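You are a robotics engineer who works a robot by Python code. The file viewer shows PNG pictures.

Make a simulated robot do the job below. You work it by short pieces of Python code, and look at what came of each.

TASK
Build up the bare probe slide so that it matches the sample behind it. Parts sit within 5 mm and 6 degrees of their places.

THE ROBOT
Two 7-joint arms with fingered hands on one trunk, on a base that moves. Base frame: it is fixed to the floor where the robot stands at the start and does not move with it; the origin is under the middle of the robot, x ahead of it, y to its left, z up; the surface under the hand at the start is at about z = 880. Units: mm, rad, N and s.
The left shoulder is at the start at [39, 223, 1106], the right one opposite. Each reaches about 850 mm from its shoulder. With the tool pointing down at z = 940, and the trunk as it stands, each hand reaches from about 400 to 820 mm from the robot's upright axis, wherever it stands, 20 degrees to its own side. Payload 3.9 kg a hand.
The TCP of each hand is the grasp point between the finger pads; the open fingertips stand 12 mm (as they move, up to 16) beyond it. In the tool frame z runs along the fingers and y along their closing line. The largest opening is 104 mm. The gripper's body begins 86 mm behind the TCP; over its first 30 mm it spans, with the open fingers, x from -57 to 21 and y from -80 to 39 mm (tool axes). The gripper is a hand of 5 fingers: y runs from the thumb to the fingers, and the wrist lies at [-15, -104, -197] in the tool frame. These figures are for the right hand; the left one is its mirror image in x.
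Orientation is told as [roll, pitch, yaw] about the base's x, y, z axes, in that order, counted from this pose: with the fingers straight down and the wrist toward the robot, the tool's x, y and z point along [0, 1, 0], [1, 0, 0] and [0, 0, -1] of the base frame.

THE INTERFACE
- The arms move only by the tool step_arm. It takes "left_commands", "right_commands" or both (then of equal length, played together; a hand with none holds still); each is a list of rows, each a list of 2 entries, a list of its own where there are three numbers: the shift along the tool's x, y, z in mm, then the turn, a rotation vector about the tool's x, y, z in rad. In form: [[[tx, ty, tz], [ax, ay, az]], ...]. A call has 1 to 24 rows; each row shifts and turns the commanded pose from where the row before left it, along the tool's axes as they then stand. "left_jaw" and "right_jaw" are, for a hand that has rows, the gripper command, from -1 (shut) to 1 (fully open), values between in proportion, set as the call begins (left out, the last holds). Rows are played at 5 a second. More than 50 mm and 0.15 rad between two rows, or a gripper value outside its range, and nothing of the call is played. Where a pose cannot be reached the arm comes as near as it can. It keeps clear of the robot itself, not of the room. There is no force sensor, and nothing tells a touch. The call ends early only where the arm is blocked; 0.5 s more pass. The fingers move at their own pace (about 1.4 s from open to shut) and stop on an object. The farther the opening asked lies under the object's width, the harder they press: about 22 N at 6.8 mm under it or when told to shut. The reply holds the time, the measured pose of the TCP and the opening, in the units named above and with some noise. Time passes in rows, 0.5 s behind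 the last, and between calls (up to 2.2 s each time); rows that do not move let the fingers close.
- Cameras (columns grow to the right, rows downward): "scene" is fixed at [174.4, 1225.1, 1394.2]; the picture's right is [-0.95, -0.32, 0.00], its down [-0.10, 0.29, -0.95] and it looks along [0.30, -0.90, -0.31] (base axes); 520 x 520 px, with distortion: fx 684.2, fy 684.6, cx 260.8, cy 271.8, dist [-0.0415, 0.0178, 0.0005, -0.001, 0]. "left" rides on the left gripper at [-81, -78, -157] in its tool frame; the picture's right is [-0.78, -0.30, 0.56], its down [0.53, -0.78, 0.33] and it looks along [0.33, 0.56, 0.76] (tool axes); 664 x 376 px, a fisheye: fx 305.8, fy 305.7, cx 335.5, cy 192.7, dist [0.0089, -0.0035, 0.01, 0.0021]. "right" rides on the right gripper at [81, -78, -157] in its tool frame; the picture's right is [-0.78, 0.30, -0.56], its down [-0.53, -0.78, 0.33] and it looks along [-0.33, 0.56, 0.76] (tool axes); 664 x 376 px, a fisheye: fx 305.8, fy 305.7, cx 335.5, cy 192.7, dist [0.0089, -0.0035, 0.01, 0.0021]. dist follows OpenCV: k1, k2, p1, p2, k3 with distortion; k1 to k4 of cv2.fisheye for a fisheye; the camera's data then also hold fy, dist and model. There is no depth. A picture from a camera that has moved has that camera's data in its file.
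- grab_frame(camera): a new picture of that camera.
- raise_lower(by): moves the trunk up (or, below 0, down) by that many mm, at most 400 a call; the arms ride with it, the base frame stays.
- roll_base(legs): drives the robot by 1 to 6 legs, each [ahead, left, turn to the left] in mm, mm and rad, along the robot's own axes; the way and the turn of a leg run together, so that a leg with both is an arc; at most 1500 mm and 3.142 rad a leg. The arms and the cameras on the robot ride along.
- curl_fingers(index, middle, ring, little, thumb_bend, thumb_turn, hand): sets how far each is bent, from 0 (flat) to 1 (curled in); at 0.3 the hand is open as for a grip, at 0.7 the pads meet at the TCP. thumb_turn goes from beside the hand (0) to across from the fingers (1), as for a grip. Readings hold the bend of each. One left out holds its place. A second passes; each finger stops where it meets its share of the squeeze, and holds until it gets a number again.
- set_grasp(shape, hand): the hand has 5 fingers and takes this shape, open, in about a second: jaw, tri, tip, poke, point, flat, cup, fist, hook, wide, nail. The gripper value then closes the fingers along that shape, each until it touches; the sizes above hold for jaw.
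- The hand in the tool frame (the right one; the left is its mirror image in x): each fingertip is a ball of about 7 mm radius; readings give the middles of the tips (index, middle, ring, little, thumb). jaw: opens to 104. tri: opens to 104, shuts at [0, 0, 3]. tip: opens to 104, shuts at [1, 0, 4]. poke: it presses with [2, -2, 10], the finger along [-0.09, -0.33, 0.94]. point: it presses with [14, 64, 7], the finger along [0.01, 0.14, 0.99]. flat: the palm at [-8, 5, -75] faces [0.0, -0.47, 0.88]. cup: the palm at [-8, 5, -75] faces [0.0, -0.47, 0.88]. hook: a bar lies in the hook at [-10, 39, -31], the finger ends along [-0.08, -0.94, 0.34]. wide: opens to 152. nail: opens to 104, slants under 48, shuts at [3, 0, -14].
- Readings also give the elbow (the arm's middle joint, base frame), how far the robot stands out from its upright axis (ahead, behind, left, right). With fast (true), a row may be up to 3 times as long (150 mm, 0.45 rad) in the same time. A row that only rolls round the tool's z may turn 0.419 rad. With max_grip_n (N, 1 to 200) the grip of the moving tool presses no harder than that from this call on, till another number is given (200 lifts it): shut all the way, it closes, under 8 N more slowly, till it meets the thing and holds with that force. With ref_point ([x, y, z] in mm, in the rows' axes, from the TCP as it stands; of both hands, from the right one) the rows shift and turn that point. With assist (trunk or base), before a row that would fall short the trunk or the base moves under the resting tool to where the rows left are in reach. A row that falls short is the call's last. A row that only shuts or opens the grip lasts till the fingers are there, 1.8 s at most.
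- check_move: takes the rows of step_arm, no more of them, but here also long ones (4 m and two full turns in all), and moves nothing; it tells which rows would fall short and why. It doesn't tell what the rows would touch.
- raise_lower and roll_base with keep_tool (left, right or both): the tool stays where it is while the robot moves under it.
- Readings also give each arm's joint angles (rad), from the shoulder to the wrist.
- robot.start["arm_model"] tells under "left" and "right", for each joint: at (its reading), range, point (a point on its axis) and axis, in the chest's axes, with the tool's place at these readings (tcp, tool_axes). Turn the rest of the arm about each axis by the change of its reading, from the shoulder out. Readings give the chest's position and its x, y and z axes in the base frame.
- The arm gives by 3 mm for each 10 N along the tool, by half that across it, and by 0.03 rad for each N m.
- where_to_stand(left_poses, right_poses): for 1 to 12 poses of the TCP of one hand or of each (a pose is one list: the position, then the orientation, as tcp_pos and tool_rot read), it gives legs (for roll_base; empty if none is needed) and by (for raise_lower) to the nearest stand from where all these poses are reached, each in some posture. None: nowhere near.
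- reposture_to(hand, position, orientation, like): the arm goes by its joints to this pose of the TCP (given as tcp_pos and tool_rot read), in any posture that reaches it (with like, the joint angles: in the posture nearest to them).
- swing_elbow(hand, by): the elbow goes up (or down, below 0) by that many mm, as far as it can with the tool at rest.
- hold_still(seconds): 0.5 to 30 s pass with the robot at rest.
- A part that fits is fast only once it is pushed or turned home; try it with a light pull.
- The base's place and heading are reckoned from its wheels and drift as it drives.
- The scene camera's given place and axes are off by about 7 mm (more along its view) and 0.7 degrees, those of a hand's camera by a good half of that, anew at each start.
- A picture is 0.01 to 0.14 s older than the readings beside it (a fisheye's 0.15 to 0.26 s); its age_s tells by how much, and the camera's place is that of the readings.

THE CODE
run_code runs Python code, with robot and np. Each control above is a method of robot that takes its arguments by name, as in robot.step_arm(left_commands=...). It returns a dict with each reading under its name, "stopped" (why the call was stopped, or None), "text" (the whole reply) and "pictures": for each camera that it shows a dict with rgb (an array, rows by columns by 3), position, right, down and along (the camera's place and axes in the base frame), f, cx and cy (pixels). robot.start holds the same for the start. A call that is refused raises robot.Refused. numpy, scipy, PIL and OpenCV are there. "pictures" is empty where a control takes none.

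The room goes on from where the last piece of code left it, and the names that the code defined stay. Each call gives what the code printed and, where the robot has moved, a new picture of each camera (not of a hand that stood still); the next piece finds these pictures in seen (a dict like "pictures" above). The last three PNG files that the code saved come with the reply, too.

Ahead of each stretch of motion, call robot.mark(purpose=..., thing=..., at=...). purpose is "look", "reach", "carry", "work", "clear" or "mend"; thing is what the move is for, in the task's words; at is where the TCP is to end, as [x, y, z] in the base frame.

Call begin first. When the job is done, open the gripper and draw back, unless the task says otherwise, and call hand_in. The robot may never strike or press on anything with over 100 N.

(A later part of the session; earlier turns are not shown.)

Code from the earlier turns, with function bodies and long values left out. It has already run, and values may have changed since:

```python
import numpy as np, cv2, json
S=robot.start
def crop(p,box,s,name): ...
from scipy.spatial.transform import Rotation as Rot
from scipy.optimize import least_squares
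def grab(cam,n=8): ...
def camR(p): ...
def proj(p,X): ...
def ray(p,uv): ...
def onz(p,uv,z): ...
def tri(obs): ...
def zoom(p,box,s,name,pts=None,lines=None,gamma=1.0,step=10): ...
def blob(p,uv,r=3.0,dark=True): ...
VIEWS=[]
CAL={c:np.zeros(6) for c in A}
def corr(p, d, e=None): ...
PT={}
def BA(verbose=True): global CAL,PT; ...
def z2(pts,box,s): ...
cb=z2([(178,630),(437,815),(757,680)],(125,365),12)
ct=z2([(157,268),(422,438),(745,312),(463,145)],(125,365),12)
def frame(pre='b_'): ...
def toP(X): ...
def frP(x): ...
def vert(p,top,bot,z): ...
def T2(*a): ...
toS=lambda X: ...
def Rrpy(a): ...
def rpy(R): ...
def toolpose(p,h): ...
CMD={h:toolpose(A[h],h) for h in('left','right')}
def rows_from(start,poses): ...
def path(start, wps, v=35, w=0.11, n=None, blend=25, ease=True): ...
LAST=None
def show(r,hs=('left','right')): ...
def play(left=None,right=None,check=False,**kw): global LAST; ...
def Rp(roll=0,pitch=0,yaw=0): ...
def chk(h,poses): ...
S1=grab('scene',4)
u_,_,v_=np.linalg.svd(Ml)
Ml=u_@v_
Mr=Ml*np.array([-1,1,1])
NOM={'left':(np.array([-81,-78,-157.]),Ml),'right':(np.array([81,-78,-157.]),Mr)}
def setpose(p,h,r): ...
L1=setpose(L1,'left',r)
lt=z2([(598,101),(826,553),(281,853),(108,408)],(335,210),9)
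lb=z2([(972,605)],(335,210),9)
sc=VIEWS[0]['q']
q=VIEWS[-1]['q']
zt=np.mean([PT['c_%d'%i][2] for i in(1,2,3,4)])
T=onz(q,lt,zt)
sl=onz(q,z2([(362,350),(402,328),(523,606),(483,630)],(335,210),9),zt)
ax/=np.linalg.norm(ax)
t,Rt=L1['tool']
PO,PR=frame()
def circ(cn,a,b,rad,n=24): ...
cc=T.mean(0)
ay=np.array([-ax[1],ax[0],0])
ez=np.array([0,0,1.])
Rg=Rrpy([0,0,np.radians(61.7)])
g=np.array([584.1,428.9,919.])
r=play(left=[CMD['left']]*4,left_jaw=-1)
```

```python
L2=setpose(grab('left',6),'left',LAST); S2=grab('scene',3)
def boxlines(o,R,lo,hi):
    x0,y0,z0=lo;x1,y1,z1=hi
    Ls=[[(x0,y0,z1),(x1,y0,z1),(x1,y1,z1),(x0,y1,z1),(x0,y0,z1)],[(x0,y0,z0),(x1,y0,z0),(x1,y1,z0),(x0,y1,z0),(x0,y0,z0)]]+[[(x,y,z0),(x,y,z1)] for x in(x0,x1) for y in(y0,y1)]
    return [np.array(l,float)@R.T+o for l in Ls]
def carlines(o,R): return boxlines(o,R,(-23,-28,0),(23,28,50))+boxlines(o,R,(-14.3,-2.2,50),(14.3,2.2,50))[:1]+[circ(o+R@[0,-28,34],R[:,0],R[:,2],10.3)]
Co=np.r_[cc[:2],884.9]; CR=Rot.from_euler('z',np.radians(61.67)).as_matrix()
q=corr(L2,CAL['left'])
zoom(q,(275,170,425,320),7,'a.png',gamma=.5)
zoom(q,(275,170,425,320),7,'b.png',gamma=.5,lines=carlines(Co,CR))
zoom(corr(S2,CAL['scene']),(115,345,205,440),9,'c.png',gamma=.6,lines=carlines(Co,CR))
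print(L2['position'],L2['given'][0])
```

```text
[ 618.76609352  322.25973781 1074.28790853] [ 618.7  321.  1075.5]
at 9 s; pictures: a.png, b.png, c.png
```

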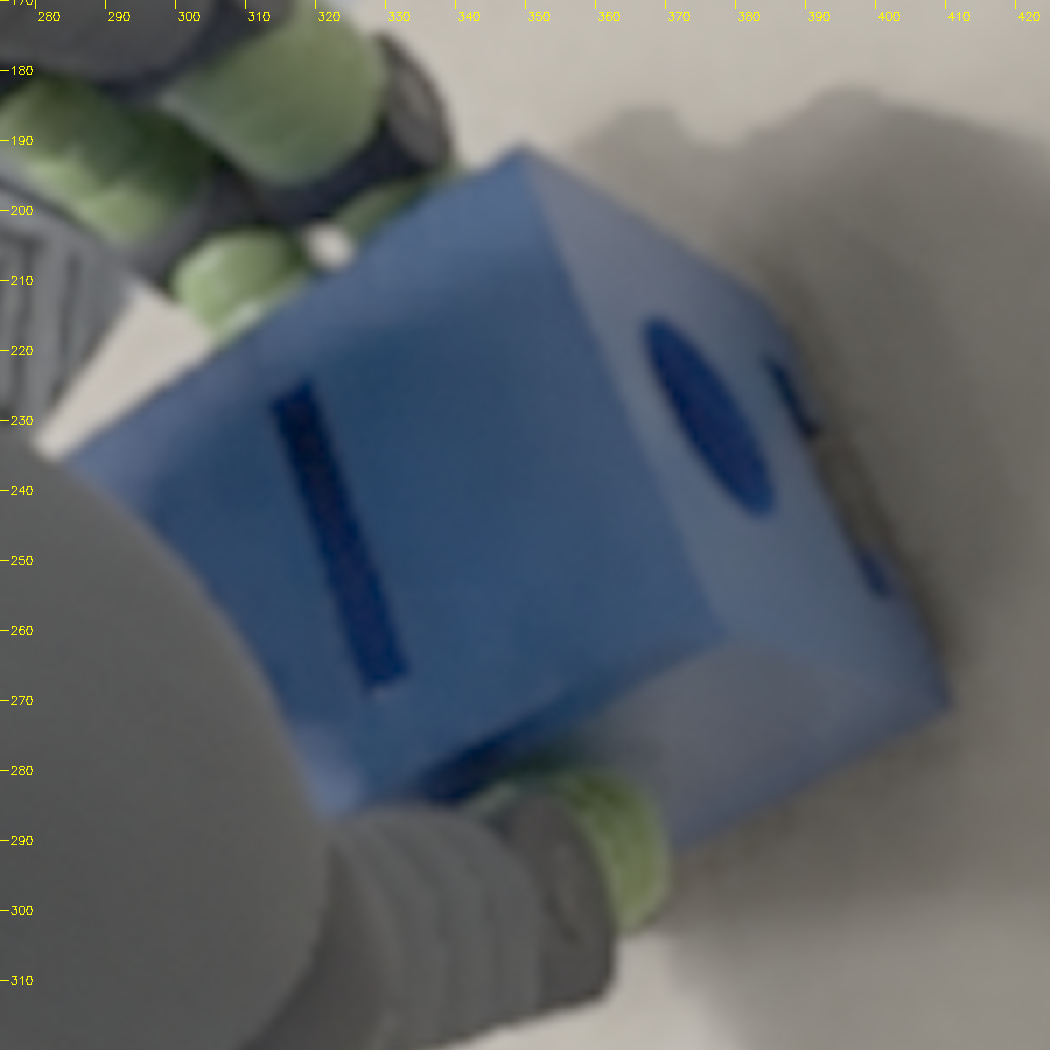

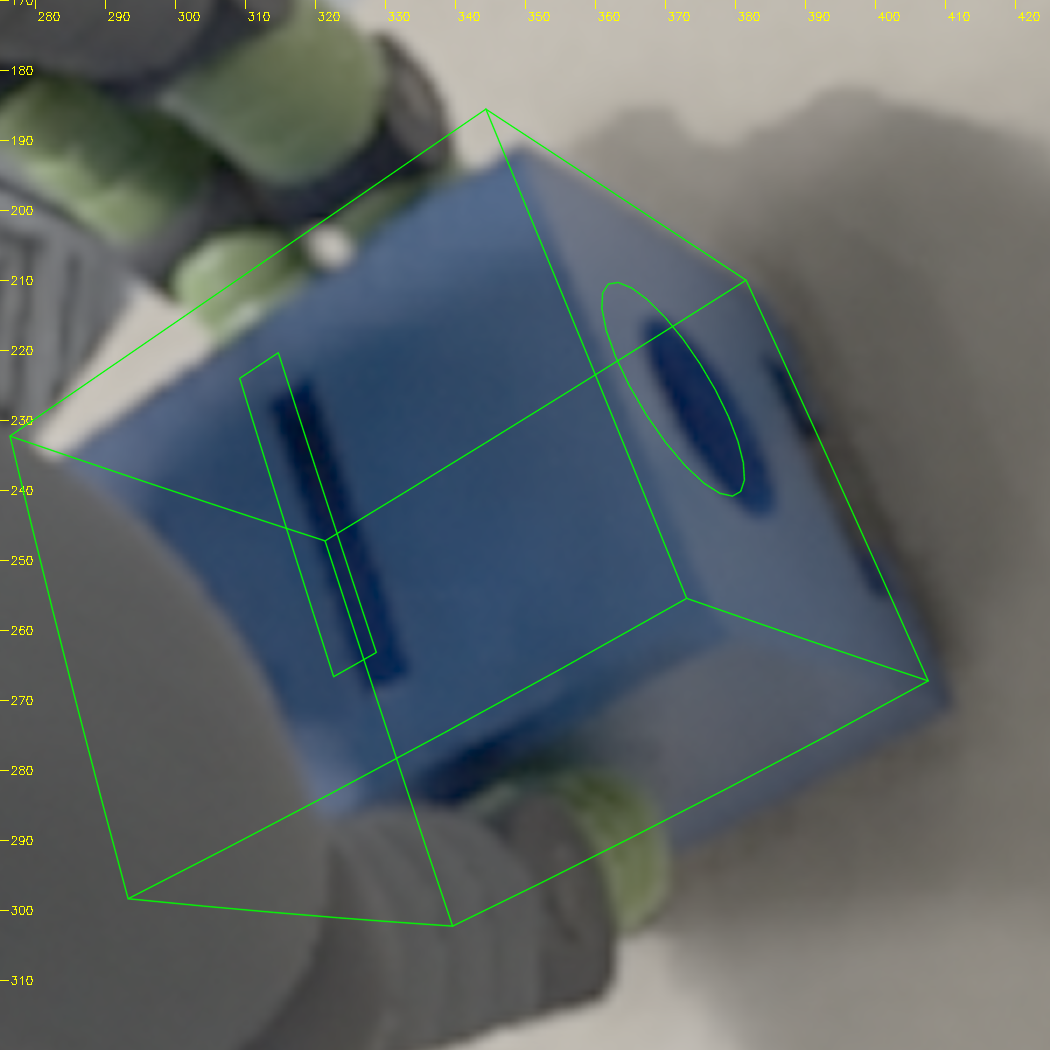

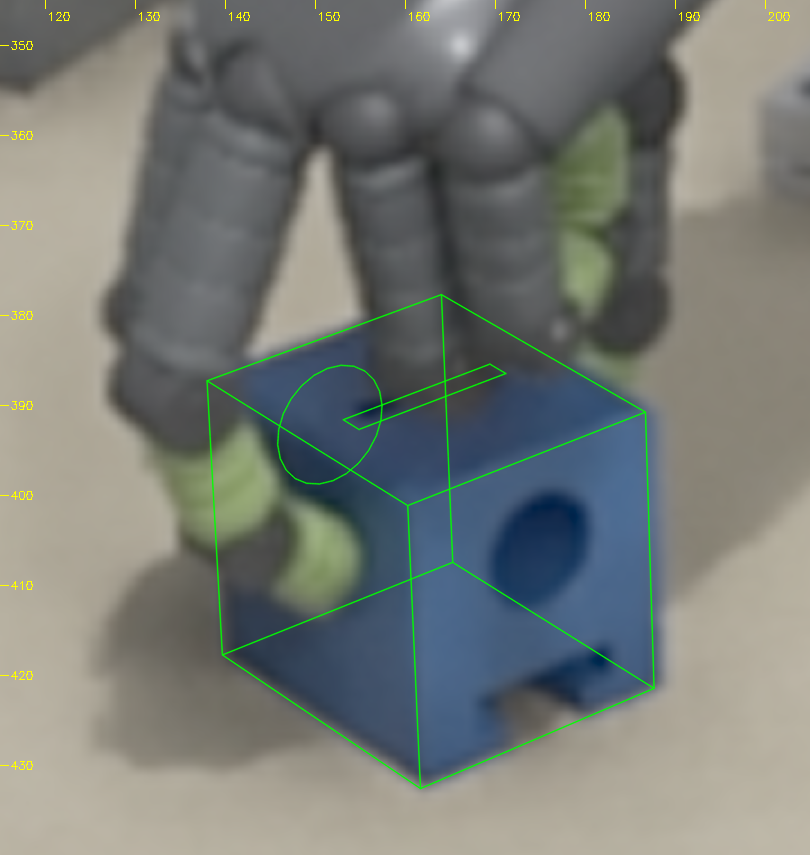

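```python
r2=LAST
tg=frP([0,-34,54])
robot.mark(purpose='carry',thing='blue carriage',at=frP([0,-34,33]).tolist())
p0=CMD['left'][0]
ps=path(CMD['left'],[(p0+[0,-3,62],Rg),(frP([2,40,85]),Rp(0,0,.12)),(tg,Rp())],v=30,w=.10,blend=30)
print(len(ps),play(left=ps,check=True))
r=play(left=ps)
L3=setpose(grab('left',6),'left',LAST); S3=grab('scene',3); R3=setpose(grab('right',3),'right',LAST)
zoom(corr(L3,CAL['left']),(275,150,525,350),4.5,'a.png',gamma=.55,pts=[PT[k] for k in PT if k[:2] in('b_','h_')])
zoom(corr(S3,CAL['scene']),(190,260,310,385),7,'b.png',gamma=.6)
```

```text
20 every row is in reach
left fingertips at the last pose, as now bent (base frame): [[582.0, 110.0, 955.0], [584.0, 128.0, 956.0], [551.0, 147.0, 1023.0], [552.0, 159.0, 1028.0], [526.0, 124.0, 956.0]]
t 13.7 stopped None
left [556.0, 121.2, 959.8] [-0.002, 0.0, -0.088] cmd [556.3 122.  958.5] [ 0.     0.    -0.087] w 38.9 [[-9.2, 28.0, 3.7], [7.8, 28.1, 3.7], [24.4, -4.1, -65.6], [37.4, -4.2, -70.2], [0.6, -29.1, 3.3]]
at 14 s; pictures: scene, left, a.png, b.png
```

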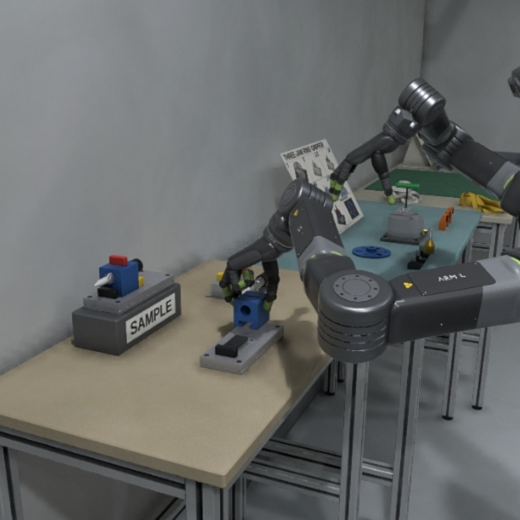

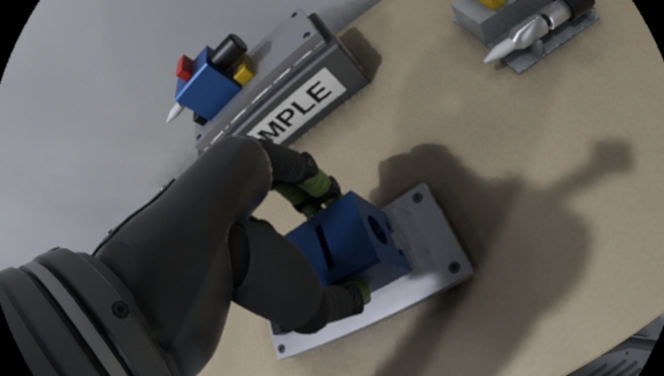

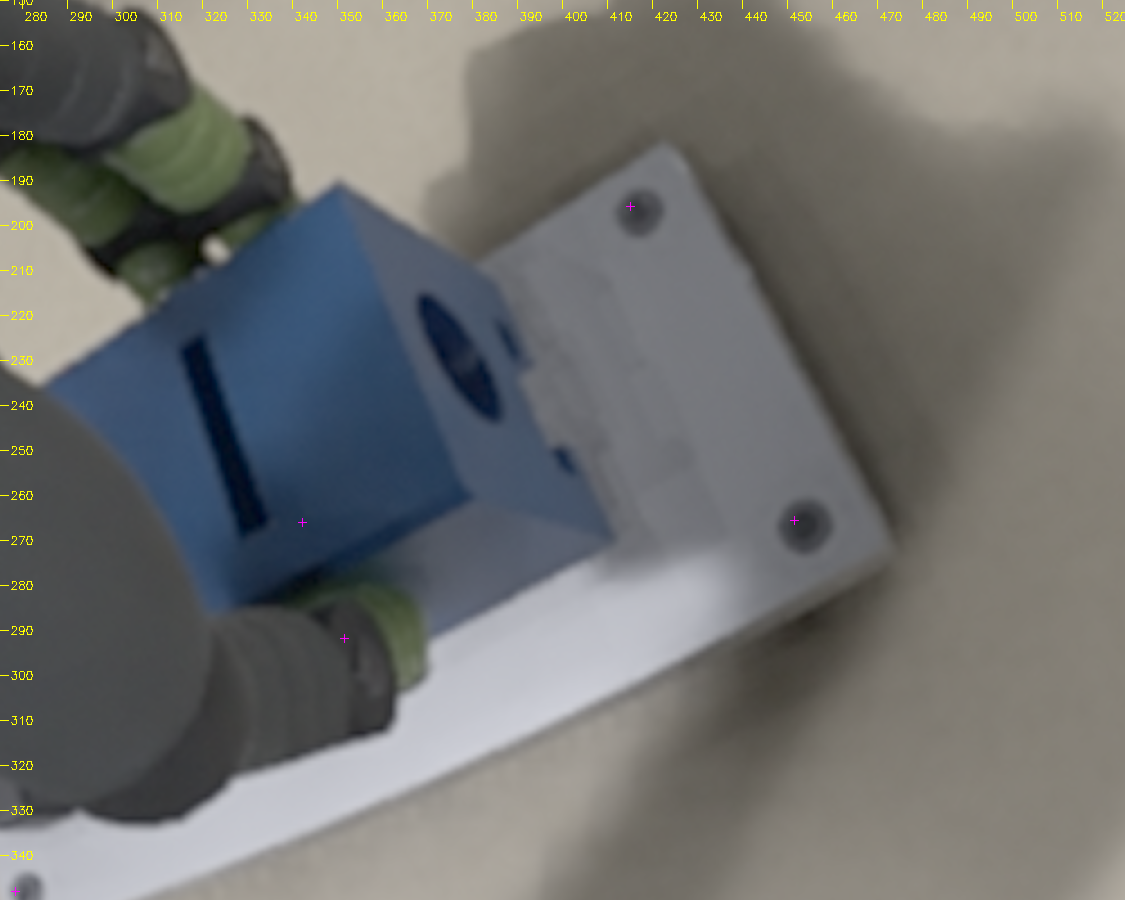

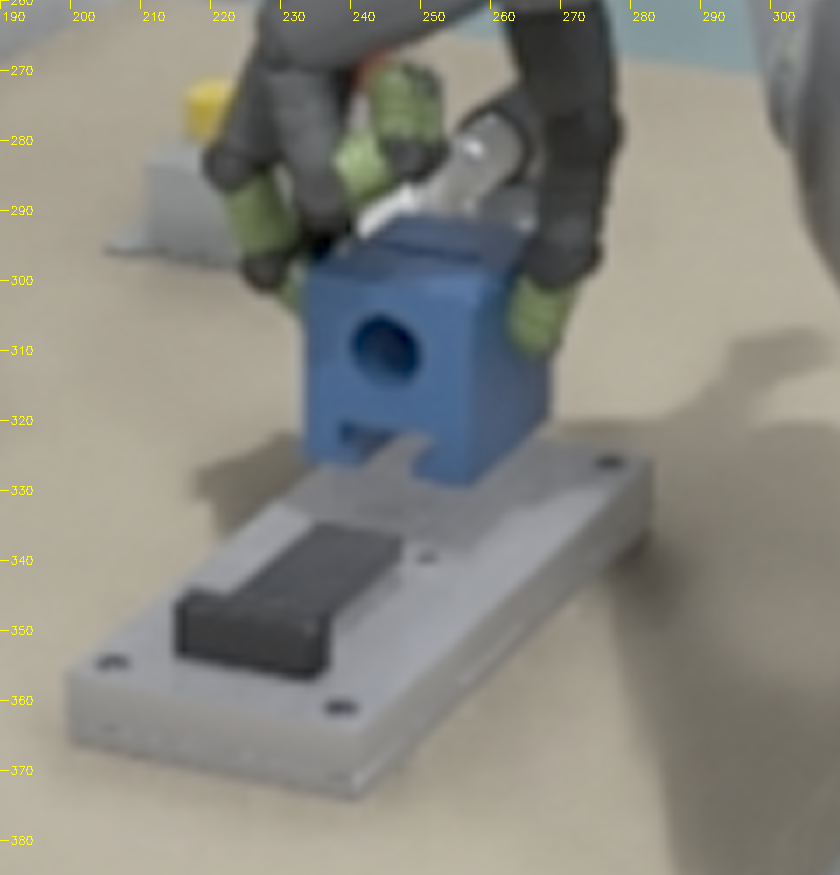

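```python
q=corr(L3,CAL['left'])
zoom(q,(155,0,375,160),5,'a.png',gamma=.7,pts=[PT[k] for k in PT if k[0]=='s'])
zoom(q,(440,0,610,80),7,'b.png',gamma=.7,pts=[PT[k] for k in ('ptip','t_nl')])
zoom(corr(R3,CAL['right']),(45,0,205,140),7,'c.png',gamma=.6,pts=[PT[k] for k in PT if k[:2] in('b_','h_')])
```

```text
at 14 s; pictures: a.png, b.png, c.png
```

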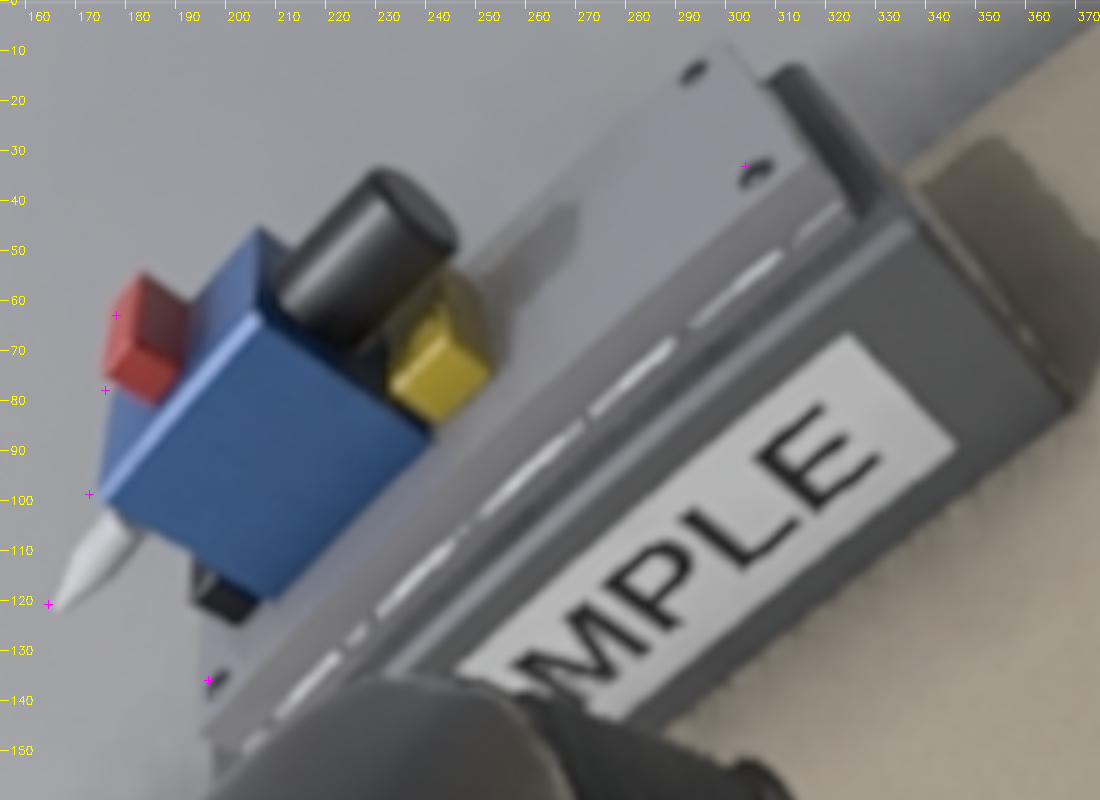

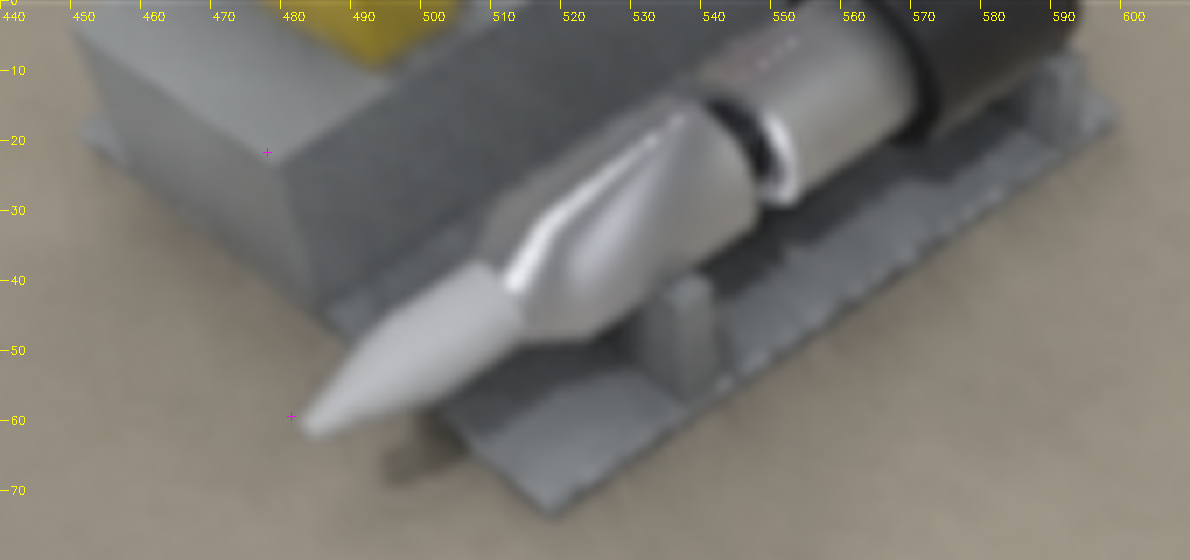

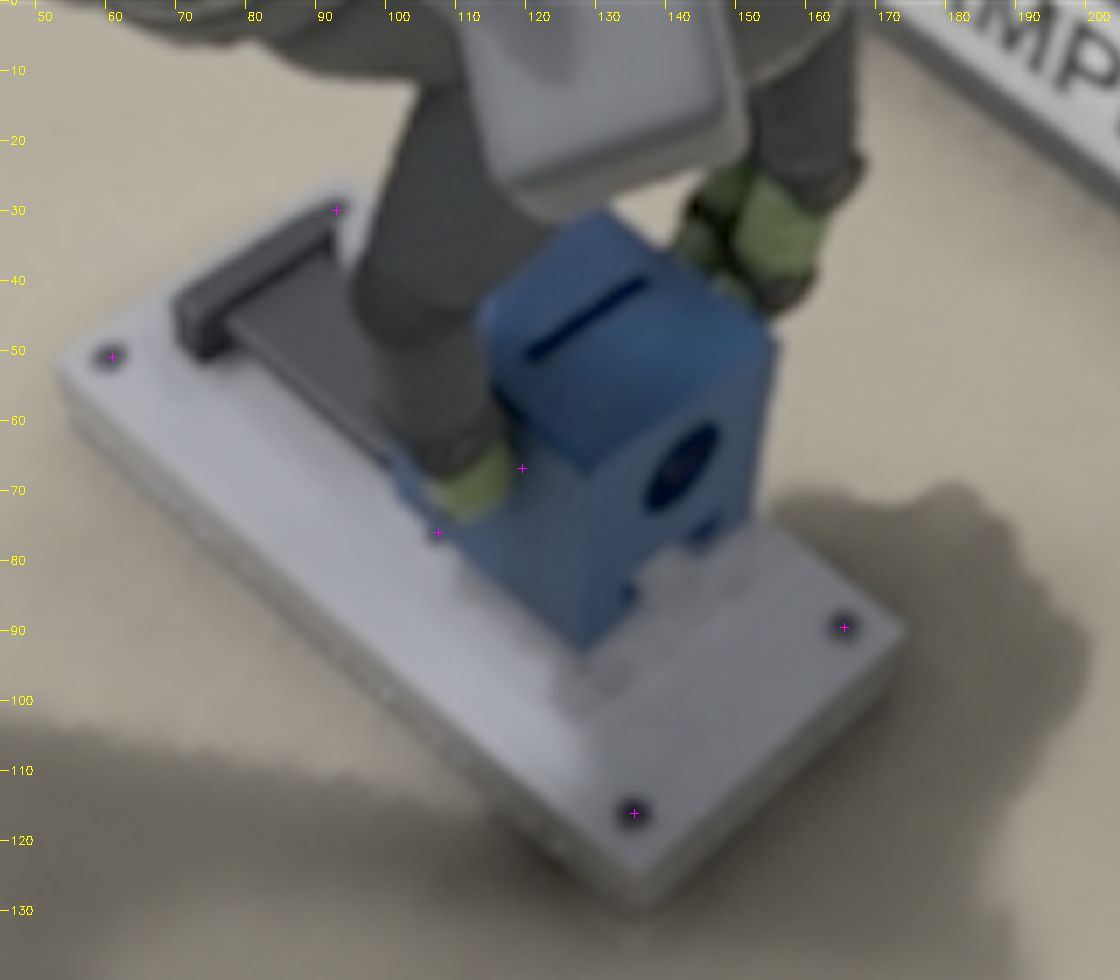

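```python
from scipy.ndimage import map_coordinates
oL=dict(b_fr=blob(L3,z2((638,212),(275,150),4.5),6.5),b_nr=blob(L3,z2((806,526),(275,150),4.5),7),b_nl=blob(L3,z2((26,891),(275,150),4.5),5),
 s_nr=blob(L3,z2((756,174),(155,0),5),4.5),s_fr=blob(L3,z2((694,73),(155,0),5),4),stip=z2((57,610),(155,0),5),ptip=z2((305,433),(440,0),7),t_nl=z2((280,160),(440,0),7),sb_nl=z2((101,500),(155,0),5),
 k_slot=z2((226,436),(275,150),4.5),k_bore=z2((459,357),(275,150),4.5),k_tfr=z2((340,179),(275,150),4.5),k_bnr=z2((617,541),(275,150),4.5))
oR=dict(b_nl=blob(R3,(60.5,51),3.2),b_fr=blob(R3,(165.4,89.6),3.2),b_nr=blob(R3,(135.4,116.2),3.2),k_slot=z2((587,320),(45,0),7),k_bore=z2((681,469),(45,0),7),k_tfr=z2((782,344),(45,0),7),k_bnr=z2((583,657),(45,0),7))
VIEWS.append(dict(cam='left',p=L3,obs=oL)); vL=VIEWS[-1]; VIEWS.append(dict(cam='right',p=R3,obs=oR)); vR=VIEWS[-1]
BA()
PO,PR=frame(); yawP=np.arctan2(PR[1,0],PR[0,0]); print(PO,yawP,[v['e'].round(3) for v in VIEWS])
def img(p): return p['f32'] if 'f32' in p else p['rgb'].astype(np.float32)
def edge_find(p,X,Tn,rng=2.5,thr=2.0):
    u=proj(p,X); t=proj(p,X+Tn*.2)-u; t/=np.linalg.norm(t,axis=1)[:,None]; n=np.c_[-t[:,1],t[:,0]]
    s=np.arange(-rng-.75,rng+.76,.125); im=img(p); pr=0
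    for dt in(-1,0,1):
        g=u[:,None,:]+s[None,:,None]*n[:,None,:]+dt*t[:,None,:]
        pr=pr+np.stack([map_coordinates(im[...,c],[g[...,1],g[...,0]],order=3,mode='nearest') for c in range(3)],-1)/3
    d=np.linalg.norm(pr[:,12:]-pr[:,:-12],axis=2)/1.5; ss=s[6:-6]; i=d.argmax(1); ok=(i>0)&(i<len(ss)-1)&(d.max(1)>thr)
    return u+ss[i][:,None]*n,n,ok
def seg(a,b,t0=.12,t1=.88,n=8):
    a=np.array(a,float);b=np.array(b,float); t=np.linspace(t0,t1,n)[:,None]; return a+(b-a)*t,np.tile((b-a)/np.linalg.norm(b-a),(n,1))
def ring(c,a,b,rad,t0=0,t1=2*np.pi,n=16):
    t=np.linspace(t0,t1,n,endpoint=False); a=np.array(a,float);b=np.array(b,float)
    return np.array(c)+rad*(np.outer(np.cos(t),a)+np.outer(np.sin(t),b)),np.outer(-np.sin(t),a)+np.outer(np.cos(t),b)
def fit(views,model,x0,sig,rngs=(3,2,1.5,1.2),thr=2.0):
    # model(x,i)-> world pts, tangents for view i
    x=np.array(x0,float); x0=x.copy(); sig=np.array(sig,float)
    for rg in rngs:
        M=[edge_find(p,*model(x,i),rng=rg,thr=thr) for i,p in enumerate(views)]
        f=lambda x:np.concatenate([(((proj(p,model(x,i)[0])-m[0])*m[1]).sum(1)/.3)[m[2]] for i,(p,m) in enumerate(zip(views,M))]+[(x-x0)/sig])
        s=least_squares(f,x,loss='soft_l1',x_scale=sig); x=s.x
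    e=f(x)[:-len(x)]*.3; print('n',len(e),'of',sum(len(m[2]) for m in M),'rms',e.std().round(2),'sd',np.sqrt(np.diag(np.linalg.inv(s.jac.T@s.jac))).round(3))
    return x
def poseP(x): return frP(x[:3]),PR@Rot.from_rotvec(x[3:6]).as_matrix()
def cat(E,o,R): return np.concatenate([e[0] for e in E])@R.T+o,np.concatenate([e[1] for e in E])@R.T
def carE(x,kind):
    w,l,h,br,bz,sl,sw=x[6:13]
    slot=[seg((-sl,-sw,h),(sl,-sw,h)),seg((-sl,sw,h),(sl,sw,h)),seg((sl,-sw,h),(sl,sw,h),.4,.6,2),seg((-sl,-sw,h),(-sl,sw,h),.4,.6,2)]
    if kind=='L': return slot+[seg((w,-l,h),(w,l,h),.08,.8),seg((w,-l,h),(w,-l,0)),seg((-w,-l,0),(-w,l,0),.05,.45),seg((-w,-l,0),(-9,-l,0),n=4),seg((w,-l,0),(9,-l,0),n=4),ring((0,-l,bz),(1,0,0),(0,0,1),br),seg((w,-l,h),(-w,-l,h))]
    if kind=='R': return slot[:2]+[seg((w,-l,h),(w,l,h)),seg((w,-l,h),(w,-l,0)),seg((-w,-l,0),(-w,l,0),.05,.5),seg((-w,-l,0),(-9,-l,0),n=3),seg((w,-l,0),(9,-l,0),n=3),ring((0,-l,bz),(1,0,0),(0,0,1),br),seg((w,l,h),(-w,l,h),.1,.6,4)]
    if kind=='S': return [seg((w,l,h),(w,l,0),.3,.9),seg((-w,-l,0),(-w,l,0)),seg((-w,l,0),(-9,l,0),n=3),seg((w,l,0),(9,l,0),n=3),ring((0,l,bz),(1,0,0),(0,0,1),br),seg((-w,-l,0),(-w,-l,h),.1,.35,3)]
sc=VIEWS[0]['q']; s3=dict(S3); s3.update({k:sc[k] for k in('position','right','down','along')})
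vs=[vL['q'],vR['q'],s3]
k=toP(PT['k_slot']); print(k,toP(PT['k_bore']),toP(PT['k_tfr']),toP(PT['k_bnr']))
xc=fit(vs,lambda x,i:cat(carE(x,'LRS'[i]),*poseP(x)),[k[0],k[1],k[2]-50,0,0,0,23,28,50,10,34,14.2,2.2],[5,5,5,.1,.1,.1,2,2,2,2,2,2,1])
print(xc.round(3))
zoom(vs[0],(275,170,425,320),6,'a.png',gamma=.55,lines=carlines(*poseP(xc)))
zoom(vs[1],(90,15,175,105),8,'b.png',gamma=.55,lines=carlines(*poseP(xc)))
zoom(vs[2],(210,280,290,360),9,'c.png',gamma=.55,lines=carlines(*poseP(xc)))
```

```text
cost 16.81142662743002
scene [  6.4  -2.  -12.5] [ 0.0041 -0.0023 -0.0092] sd [4.  3.  3.5] [0.002  0.0031 0.0032]
left [ 0.3 -1.9  2.3] [-0.0043  0.0028  0.0043] sd [1.6 2.  2.1] [0.0028 0.0023 0.0026]
right [1.3 1.4 0.1] [-0.0034  0.0025  0.0078] sd [1.8 2.1 2.1] [0.0034 0.0028 0.0031]
b_fl [597.6 238.  901.4] [2.4 1.2 2.4] [[0.0, 0.0], [-0.0, -0.0]]
b_fr [582.7  67.5 901.4] [2.3 1.3 2.4] [[-0.2, 0.0], [-0.0, 0.0], [0.0, -0.0], [0.1, -0.0], [-0.1, 0.1]]
b_nl [535.8 243.5 901.3] [2.3 1.1 2.4] [[-0.0, 0.1], [0.0, -0.1], [0.0, -0.1], [-0.0, 0.1], [0.1, -0.0]]
b_nr [520.9  72.8 901.3] [2.3 1.2 2.4] [[0.0, -0.0], [0.1, 0.1], [-0.0, 0.1], [-0.1, -0.0], [0.1, -0.0]]
c_1 [620.6 437.6 931.8] [1.7 1.8 2.8] [[-0.3, -0.1], [-0.0, 0.2]]
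c_2 [598.5 396.1 932.6] [1.7 1.9 2.8] [[0.4, 0.0], [0.0, -0.2]]
c_3 [548.  423.3 931.6] [1.8 1.8 2.7] [[0.1, -0.0], [0.0, -0.0]]
c_4 [570.7 464.8 931.6] [1.8 1.8 2.7] [[-0.1, -0.0], [-0.0, 0.1]]
c_slot [584.5 430.  932.9] [1.7 1.8 2.8] [[0.1, 0.0], [0.0, -0.0]]
h_f [570.4 148.7 901.3] [2.3 1.2 2.4] [[0.0, -0.0], [-0.1, -0.0]]
h_n [546.7 150.7 901.2] [2.3 1.1 2.4] [[0.1, -0.1], [-0.1, -0.0], [-0.0, 0.0]]
k_bnr [530.2  94.9 922.7] [2.5 1.5 3.8] [[0.0, -0.1], [-0.2, -0.0]]
k_bore [553.8  93.  956.3] [3.1 1.7 4.3] [[0.0, -0.0], [-0.1, 0.0]]
k_slot [552.7 118.  978.5] [4.  3.1 5.7] [[0.1, -0.1], [-0.3, -0.1]]
k_tfr [577.6  90.9 971.8] [3.9 1.9 4.8] [[0.0, 0.0], [0.0, -0.0]]
ptip [642.1 -53.  906.7] [2.6 1.8 2.8] [[-0.0, -0.0], [-0.2, 0.9], [0.4, 0.1], [-0.0, -0.3]]
red [ 690.3 -172.3  931. ] [2.9 2.3 2.9] [[0.0, 0.2], [0.2, 0.0], [0.1, -0.2]]
s_fr [822.7  46.9 971.7] [2.7 1.9 2.5] [[0.0, -0.0], [-0.0, 0.0]]
s_nl [775.7 222.8 971.7] [2.5 1.6 2.5] [[-0.1, -0.0], [0.0, 0.0]]
s_nr [760.6  52.  971.7] [2.5 1.7 2.5] [[0.0, 0.0], [-0.0, -0.0], [-0.0, 0.0], [-0.0, 0.0]]
sb_fl [ 827.1  195.4 1022.7] [2.8 2.  2.7] [[-0.0, -0.0], [0.0, 0.0]]
sb_nl [ 779.4  198.3 1022.8] [2.7 1.7 2.5] [[-0.3, -0.1], [0.3, 0.4], [-0.1, -0.2]]
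sred [ 800.7  168.3 1038.5] [2.8 1.9 2.7] [[0.5, 0.6], [-0.4, -0.4]]
stip [ 808.1  244.7 1005.8] [2.7 1.8 2.6] [[0.0, 0.1], [-0.0, 0.2], [-0.0, -0.2]]
t_nl [674.2 -81.8 914.6] [2.7 1.9 2.8] [[-0.6, -0.6], [0.1, 0.3], [0.2, 0.1], [0.0, 0.2]]
t_nr [ 664.9 -201.3  913.6] [2.9 2.4 3. ] [[-0.0, 0.2], [0.2, -0.3], [-0.3, -0.1]]
yel [ 696.  -112.8  930.3] [2.8 2.1 2.9] [[0.2, 0.3], [-0.0, 0.1], [0.2, -0.2]]
[559.228904   155.44907804 901.35418923] -0.08726894666904689 [array([ 0., -0., -0.,  0., -0., -0.]), array([0.16 , 0.097, 0.068, 0.   , 0.001, 0.001]), array([ 0.083,  0.061, -0.079,  0.   ,  0.   ,  0.   ]), array([ 0.014, -0.036,  0.026,  0.   ,  0.   , -0.   ]), array([-0.17 , -0.094, -0.056, -0.   , -0.001, -0.   ]), array([-0.06 , -0.036,  0.081, -0.   ,  0.   ,  0.   ])]
[ -3.25621264 -37.84985731  77.14191224] [ -0.0081778  -62.71296895  54.90806133] [ 23.88794068 -62.68874698  70.48011977] [-23.61711999 -62.80637996  21.31496542]
n 174 of 183 rms 0.27 sd [0.129 0.121 0.203 0.002 0.004 0.003 0.088 0.089 0.286 0.084 0.246 0.155 0.053]
[ -0.385 -34.548  21.379  -0.      0.004   0.006  23.614  28.222  51.061   9.781  33.583  14.604   2.3  ]
at 14 s; pictures: a.png, b.png, c.png
```

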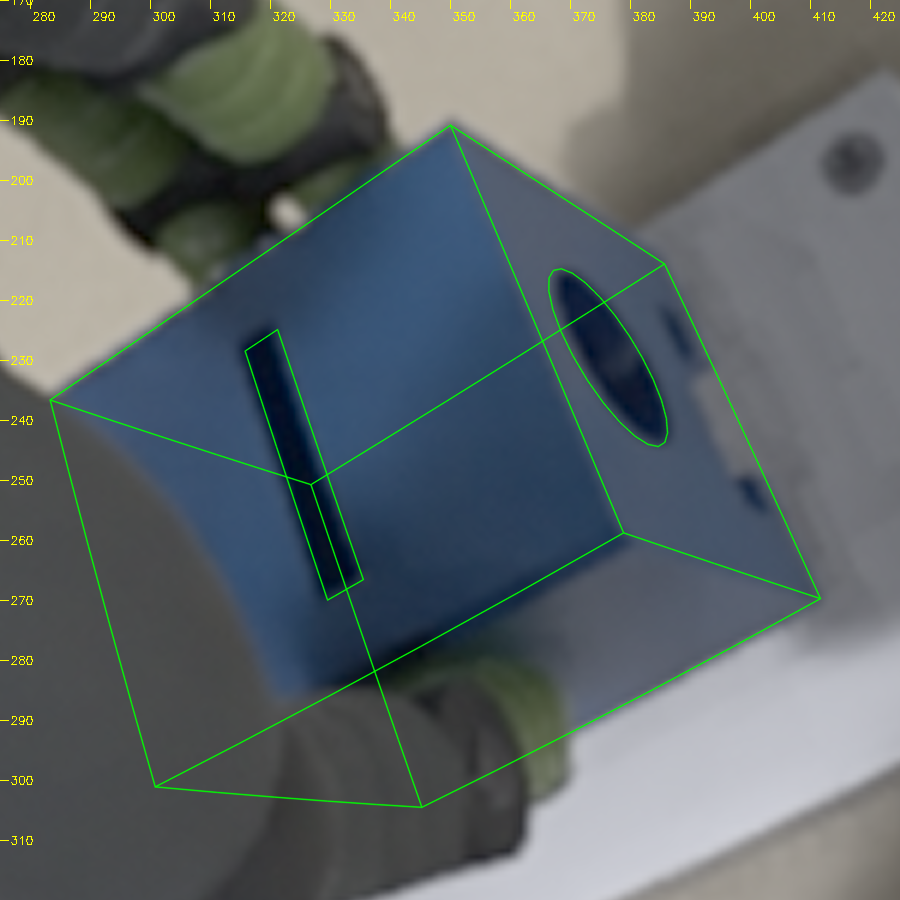

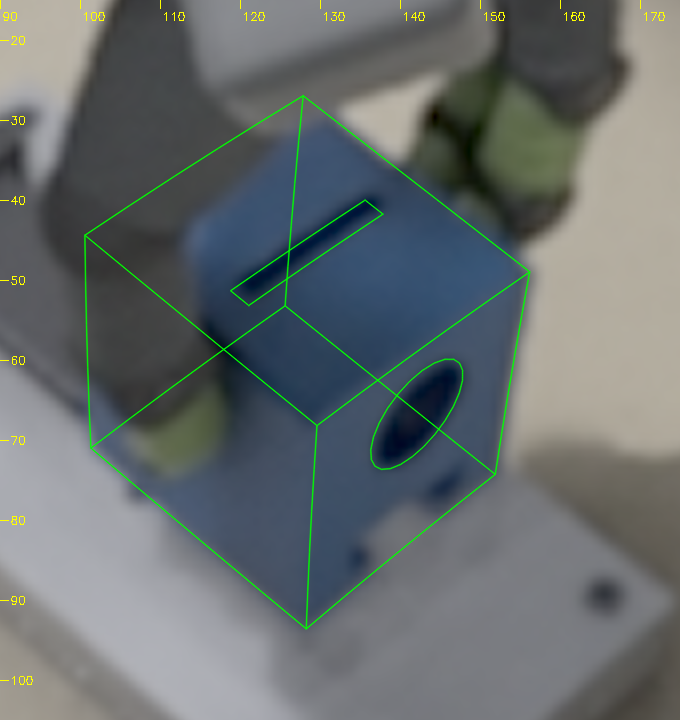

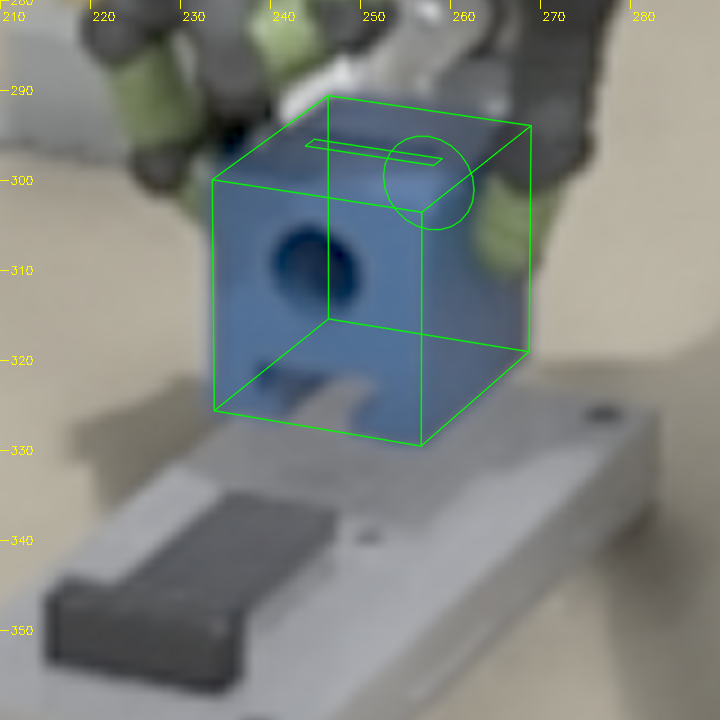

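```python
def meas(h,r=None):
    r=r or LAST; return np.array(r[h+'_tcp_pos']),Rrpy(r[h+'_tool_rot'])
def inhand(h,o,R,r=None):
    t,Rt=meas(h,r); return Rt.T@(o-t),Rt.T@R
def tool_for(ih,o,R):
    Rt=R@ih[1].T; return o-Rt@ih[0],Rt
def obj_now(h,ih,r=None):
    t,Rt=meas(h,r); return np.r_[toP(t+Rt@ih[0]),Rot.from_matrix(PR.T@Rt@ih[1]).as_rotvec()]
ihc=inhand('left',*poseP(xc)); print(ihc)
t,Rt=tool_for(ihc,frP([-0.2,-31,0.3]),PR)
# keep the present command-to-reading offset
def withoff(h,t,Rt,k=1.0):
    m=meas(h); return t+k*(CMD[h][0]-m[0]),Rot.from_rotvec(k*Rot.from_matrix(CMD[h][1]@m[1].T).as_rotvec()).as_matrix()@Rt
r=play(left=path(CMD['left'],[withoff('left',t,Rt,.5)],v=7))
print(obj_now('left',ihc).round(3))
def snap(h,n=4):
    p=setpose(grab(h,n),h,LAST); return p
def scene(n=3):
    p=grab('scene',n); p.update({k:VIEWS[0]['q'][k] for k in('position','right','down','along')}); return p
def reg(p,h,keys,rad,pts=None):
    # correct a hand view's pose on the plate's screws
    q=corr(p,CAL[h]); X=np.array([PT[k] for k in keys]); u0=proj(q,X); U=np.array([blob(p,u,r_) for u,r_ in zip(u0,rad)])
    s=least_squares(lambda e:np.r_[((proj(corr(p,CAL[h],e),X)-U)/.15).ravel(),e/np.array([.5]*3+[.002]*3)],np.zeros(6))
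    print(h,'reg',(U-u0).round(1).tolist(),s.x.round(3)); return corr(p,CAL[h],s.x),dict(zip(keys,U))
L4=snap('left'); R4=snap('right',3); S4=scene()
qL,oL=reg(L4,'left',['b_fr','b_nr','b_nl'],[7,7.5,5.5]); qR,oR=reg(R4,'right',['b_fr','b_nr','b_nl'],[3.2]*3)
vs=[qL,qR,S4]
x=fit(vs,lambda x,i:cat(carE(x,'LRS'[i]),*poseP(x)),np.r_[obj_now('left',ihc),xc[6:]],[5,5,5,.1,.1,.1]+[.05]*7); print(x[:6].round(3))
zoom(vs[0],(255,160,500,376),4,'a.png',gamma=.55,lines=carlines(*poseP(x)))
zoom(vs[1],(50,15,185,135),7,'b.png',gamma=.55,lines=carlines(*poseP(x)))
zoom(vs[2],(200,285,290,375),10,'c.png',gamma=.55)
```

```text
(array([-0.07416784, -0.1536919 , 37.0668362 ]), array([[ 0.00629507,  0.99997844, -0.00186865],
       [ 0.99997264, -0.00628775,  0.00389537],
       [ 0.00388354, -0.00189312, -0.99999067]]))
t 14.7 stopped None
left [555.5, 124.9, 938.3] [-0.003, 0.002, -0.098] cmd [556.5 125.1 938.1] [-0.001 -0.004 -0.093] w 38.9 [[-9.2, 28.0, 3.7], [7.8, 28.1, 3.7], [24.4, -4.1, -65.6], [37.4, -4.2, -70.2], [0.6, -29.1, 3.3]]
[ -1.282 -30.941  -0.12   -0.001   0.006  -0.004]
left reg [[2.4, 1.5], [1.9, 1.1], [2.9, -0.1]] [-0.929 -1.028 -1.433 -0.    -0.005 -0.001]
right reg [[-0.1, -0.2], [-0.3, 0.0], [-0.4, -0.1]] [-0.079 -0.098  0.21  -0.001  0.001  0.   ]
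n 163 of 183 rms 0.41 sd [0.133 0.13  0.151 0.002 0.004 0.003 0.055 0.065 0.055 0.07  0.049 0.052 0.05 ]
[ -0.625 -30.74    1.52   -0.009   0.006  -0.001]
at 15 s; pictures: scene, left, a.png, b.png, c.png
```

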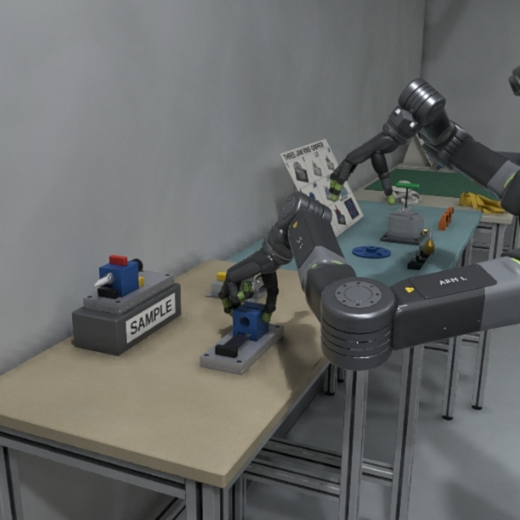

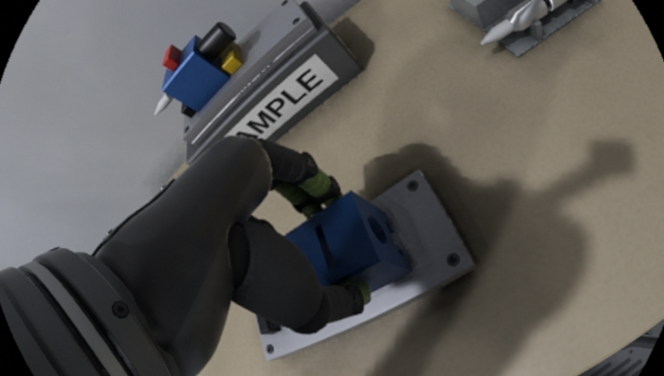

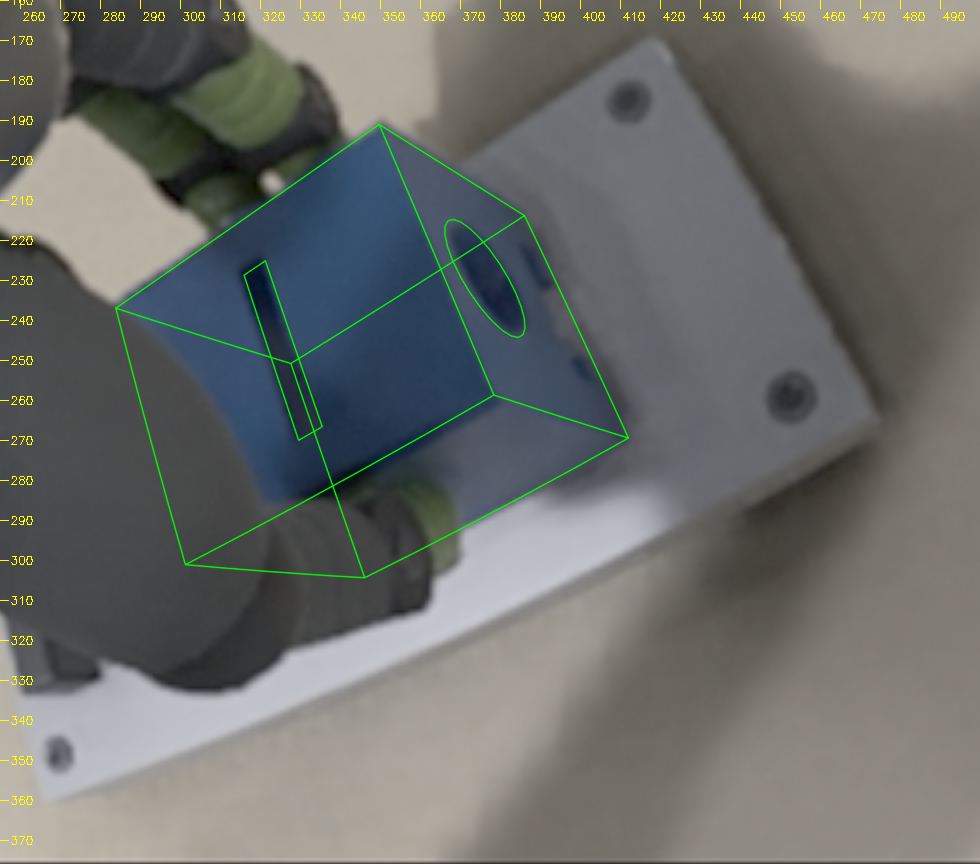

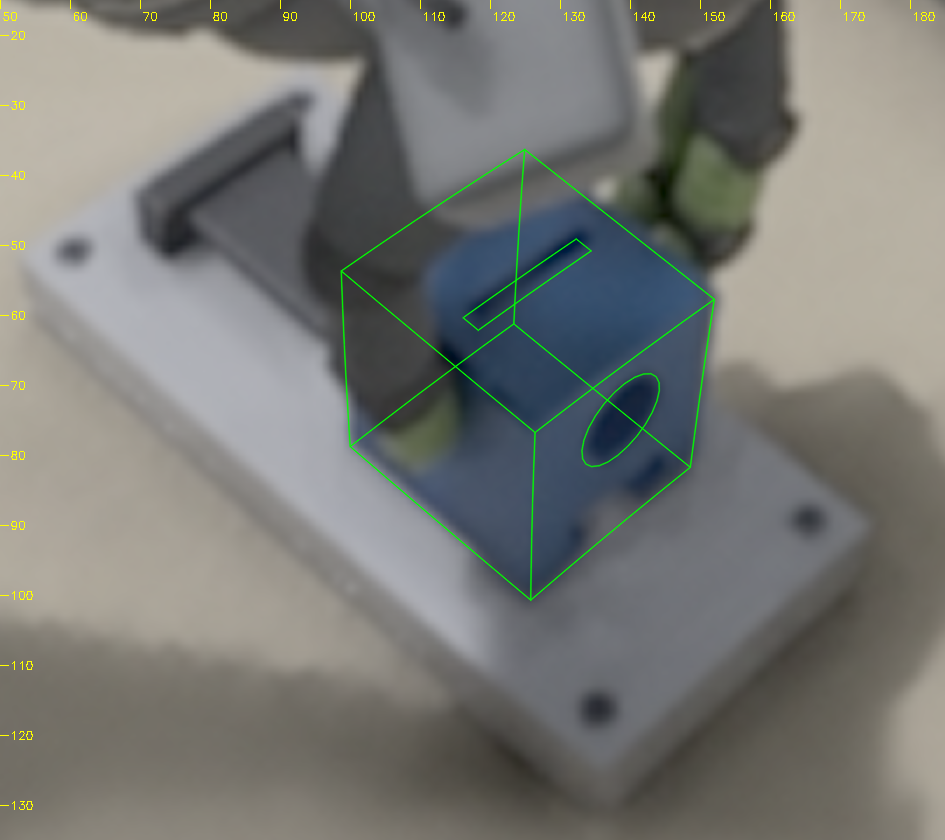

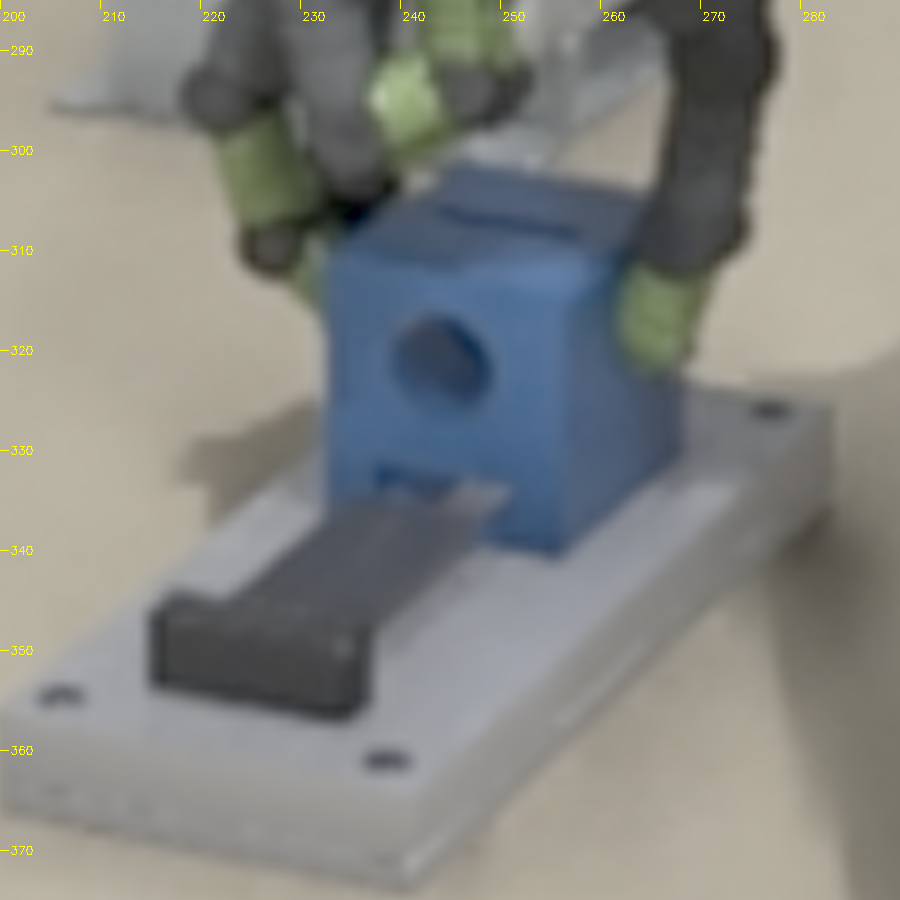

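```python
def given(p):
    q=dict(p); q['position']=p['given'][0]; q['right'],q['down'],q['along']=p['given'][1]; return q
def tool_given(p,h):
    Rt=p['given'][1].T@NOM[h][1]; return p['given'][0]-Rt@NOM[h][0],Rt
for nm,p,h in(('L0',VIEWS[1]['p'],'left'),('L1',L1,'left'),('L2',L2,'left'),('L3',L3,'left'),('L4',L4,'left'),('R0',VIEWS[2]['p'],'right'),('R3',R3,'right'),('R4',R4,'right')):
    t,Rt=tool_given(p,h); print(nm,t.round(1),rpy(Rt).round(4),p['tool'][0],rpy(p['tool'][1]).round(4),p['age_s'])
L5=snap('left'); R5=snap('right',3); S5=scene()
t,Rt=tool_given(L5,'left'); print(t.round(1),rpy(Rt).round(4),L5['r'])
reg(given(L5),'left',['b_fr','b_nr','b_nl'],[7,7.5,5.5])
qL,oL=reg(L5,'left',['b_fr','b_nr','b_nl'],[7,7.5,5.5]); qR,oR=reg(R5,'right',['b_fr','b_nr','b_nl'],[3.2]*3)
vs=[qL,qR,S5]
x=fit(vs,lambda x,i:cat(carE(x,'LRS'[i]),*poseP(x)),np.r_[obj_now('left',ihc),xc[6:]],[5,5,5,.1,.1,.1]+[.05]*7); print(x[:6].round(3))
```

```text
L0 [ 541.1  202.5 1162.9] [-0.0006  0.0022  0.004 ] [ 540.9  204.  1164.6] [0.    0.002 0.002] 0.202
L1 [ 584.1  427.5 1000.8] [-0.0019  0.0048  1.0526] [ 583.   430.  1000.8] [-0.001  0.004  1.054] 0.188
L2 [584.3 427.1 917.8] [-0.004   0.0044  1.0795] [584.2 428.1 916.5] [-0.004  0.006  1.08 ] 0.184
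L3 [555.6 120.  960.1] [-0.0012 -0.0008 -0.087 ] [556.  121.2 959.8] [-0.002  0.    -0.088] 0.203
L4 [554.5 123.3 939.6] [-0.0025  0.0011 -0.0949] [555.5 124.9 938.3] [-0.003  0.002 -0.098] 0.187
R0 [ 410.6 -150.2 1112.7] [-0.0016  0.0019 -0.0014] [ 411.3 -150.5 1112.6] [ 0.     0.003 -0.002] 0.246
R3 [ 410.4 -149.6 1113.4] [ 0.0002  0.003  -0.0025] [ 411.  -150.6 1112.8] [ 0.     0.003 -0.002] 0.247
R4 [ 410.4 -149.4 1113.4] [ 0.0002  0.0031 -0.0026] [ 410.9 -150.5 1112.8] [ 0.     0.003 -0.002] 0.231
[554.5 123.3 939.6] [-0.0025  0.0011 -0.0949] {'stopped': None, 'text': 'taken', 'taken': ''}
left reg [[3.9, 0.3], [4.3, 0.3], [3.5, 0.7]] [-1.598 -0.136  0.342  0.001 -0.006  0.001]
left reg [[2.4, 1.5], [1.9, 1.1], [2.9, -0.1]] [-0.926 -1.022 -1.432 -0.    -0.005 -0.001]
right reg [[-0.2, -0.2], [-0.3, 0.0], [-0.4, -0.1]] [-0.084 -0.098  0.201 -0.001  0.001  0.   ]
n 162 of 183 rms 0.41 sd [0.129 0.138 0.158 0.002 0.004 0.003 0.053 0.067 0.053 0.085 0.049 0.049 0.044]
[ -0.658 -30.825   1.578  -0.011   0.007  -0.002]
at 15 s; pictures: none, as the robot has not moved
```

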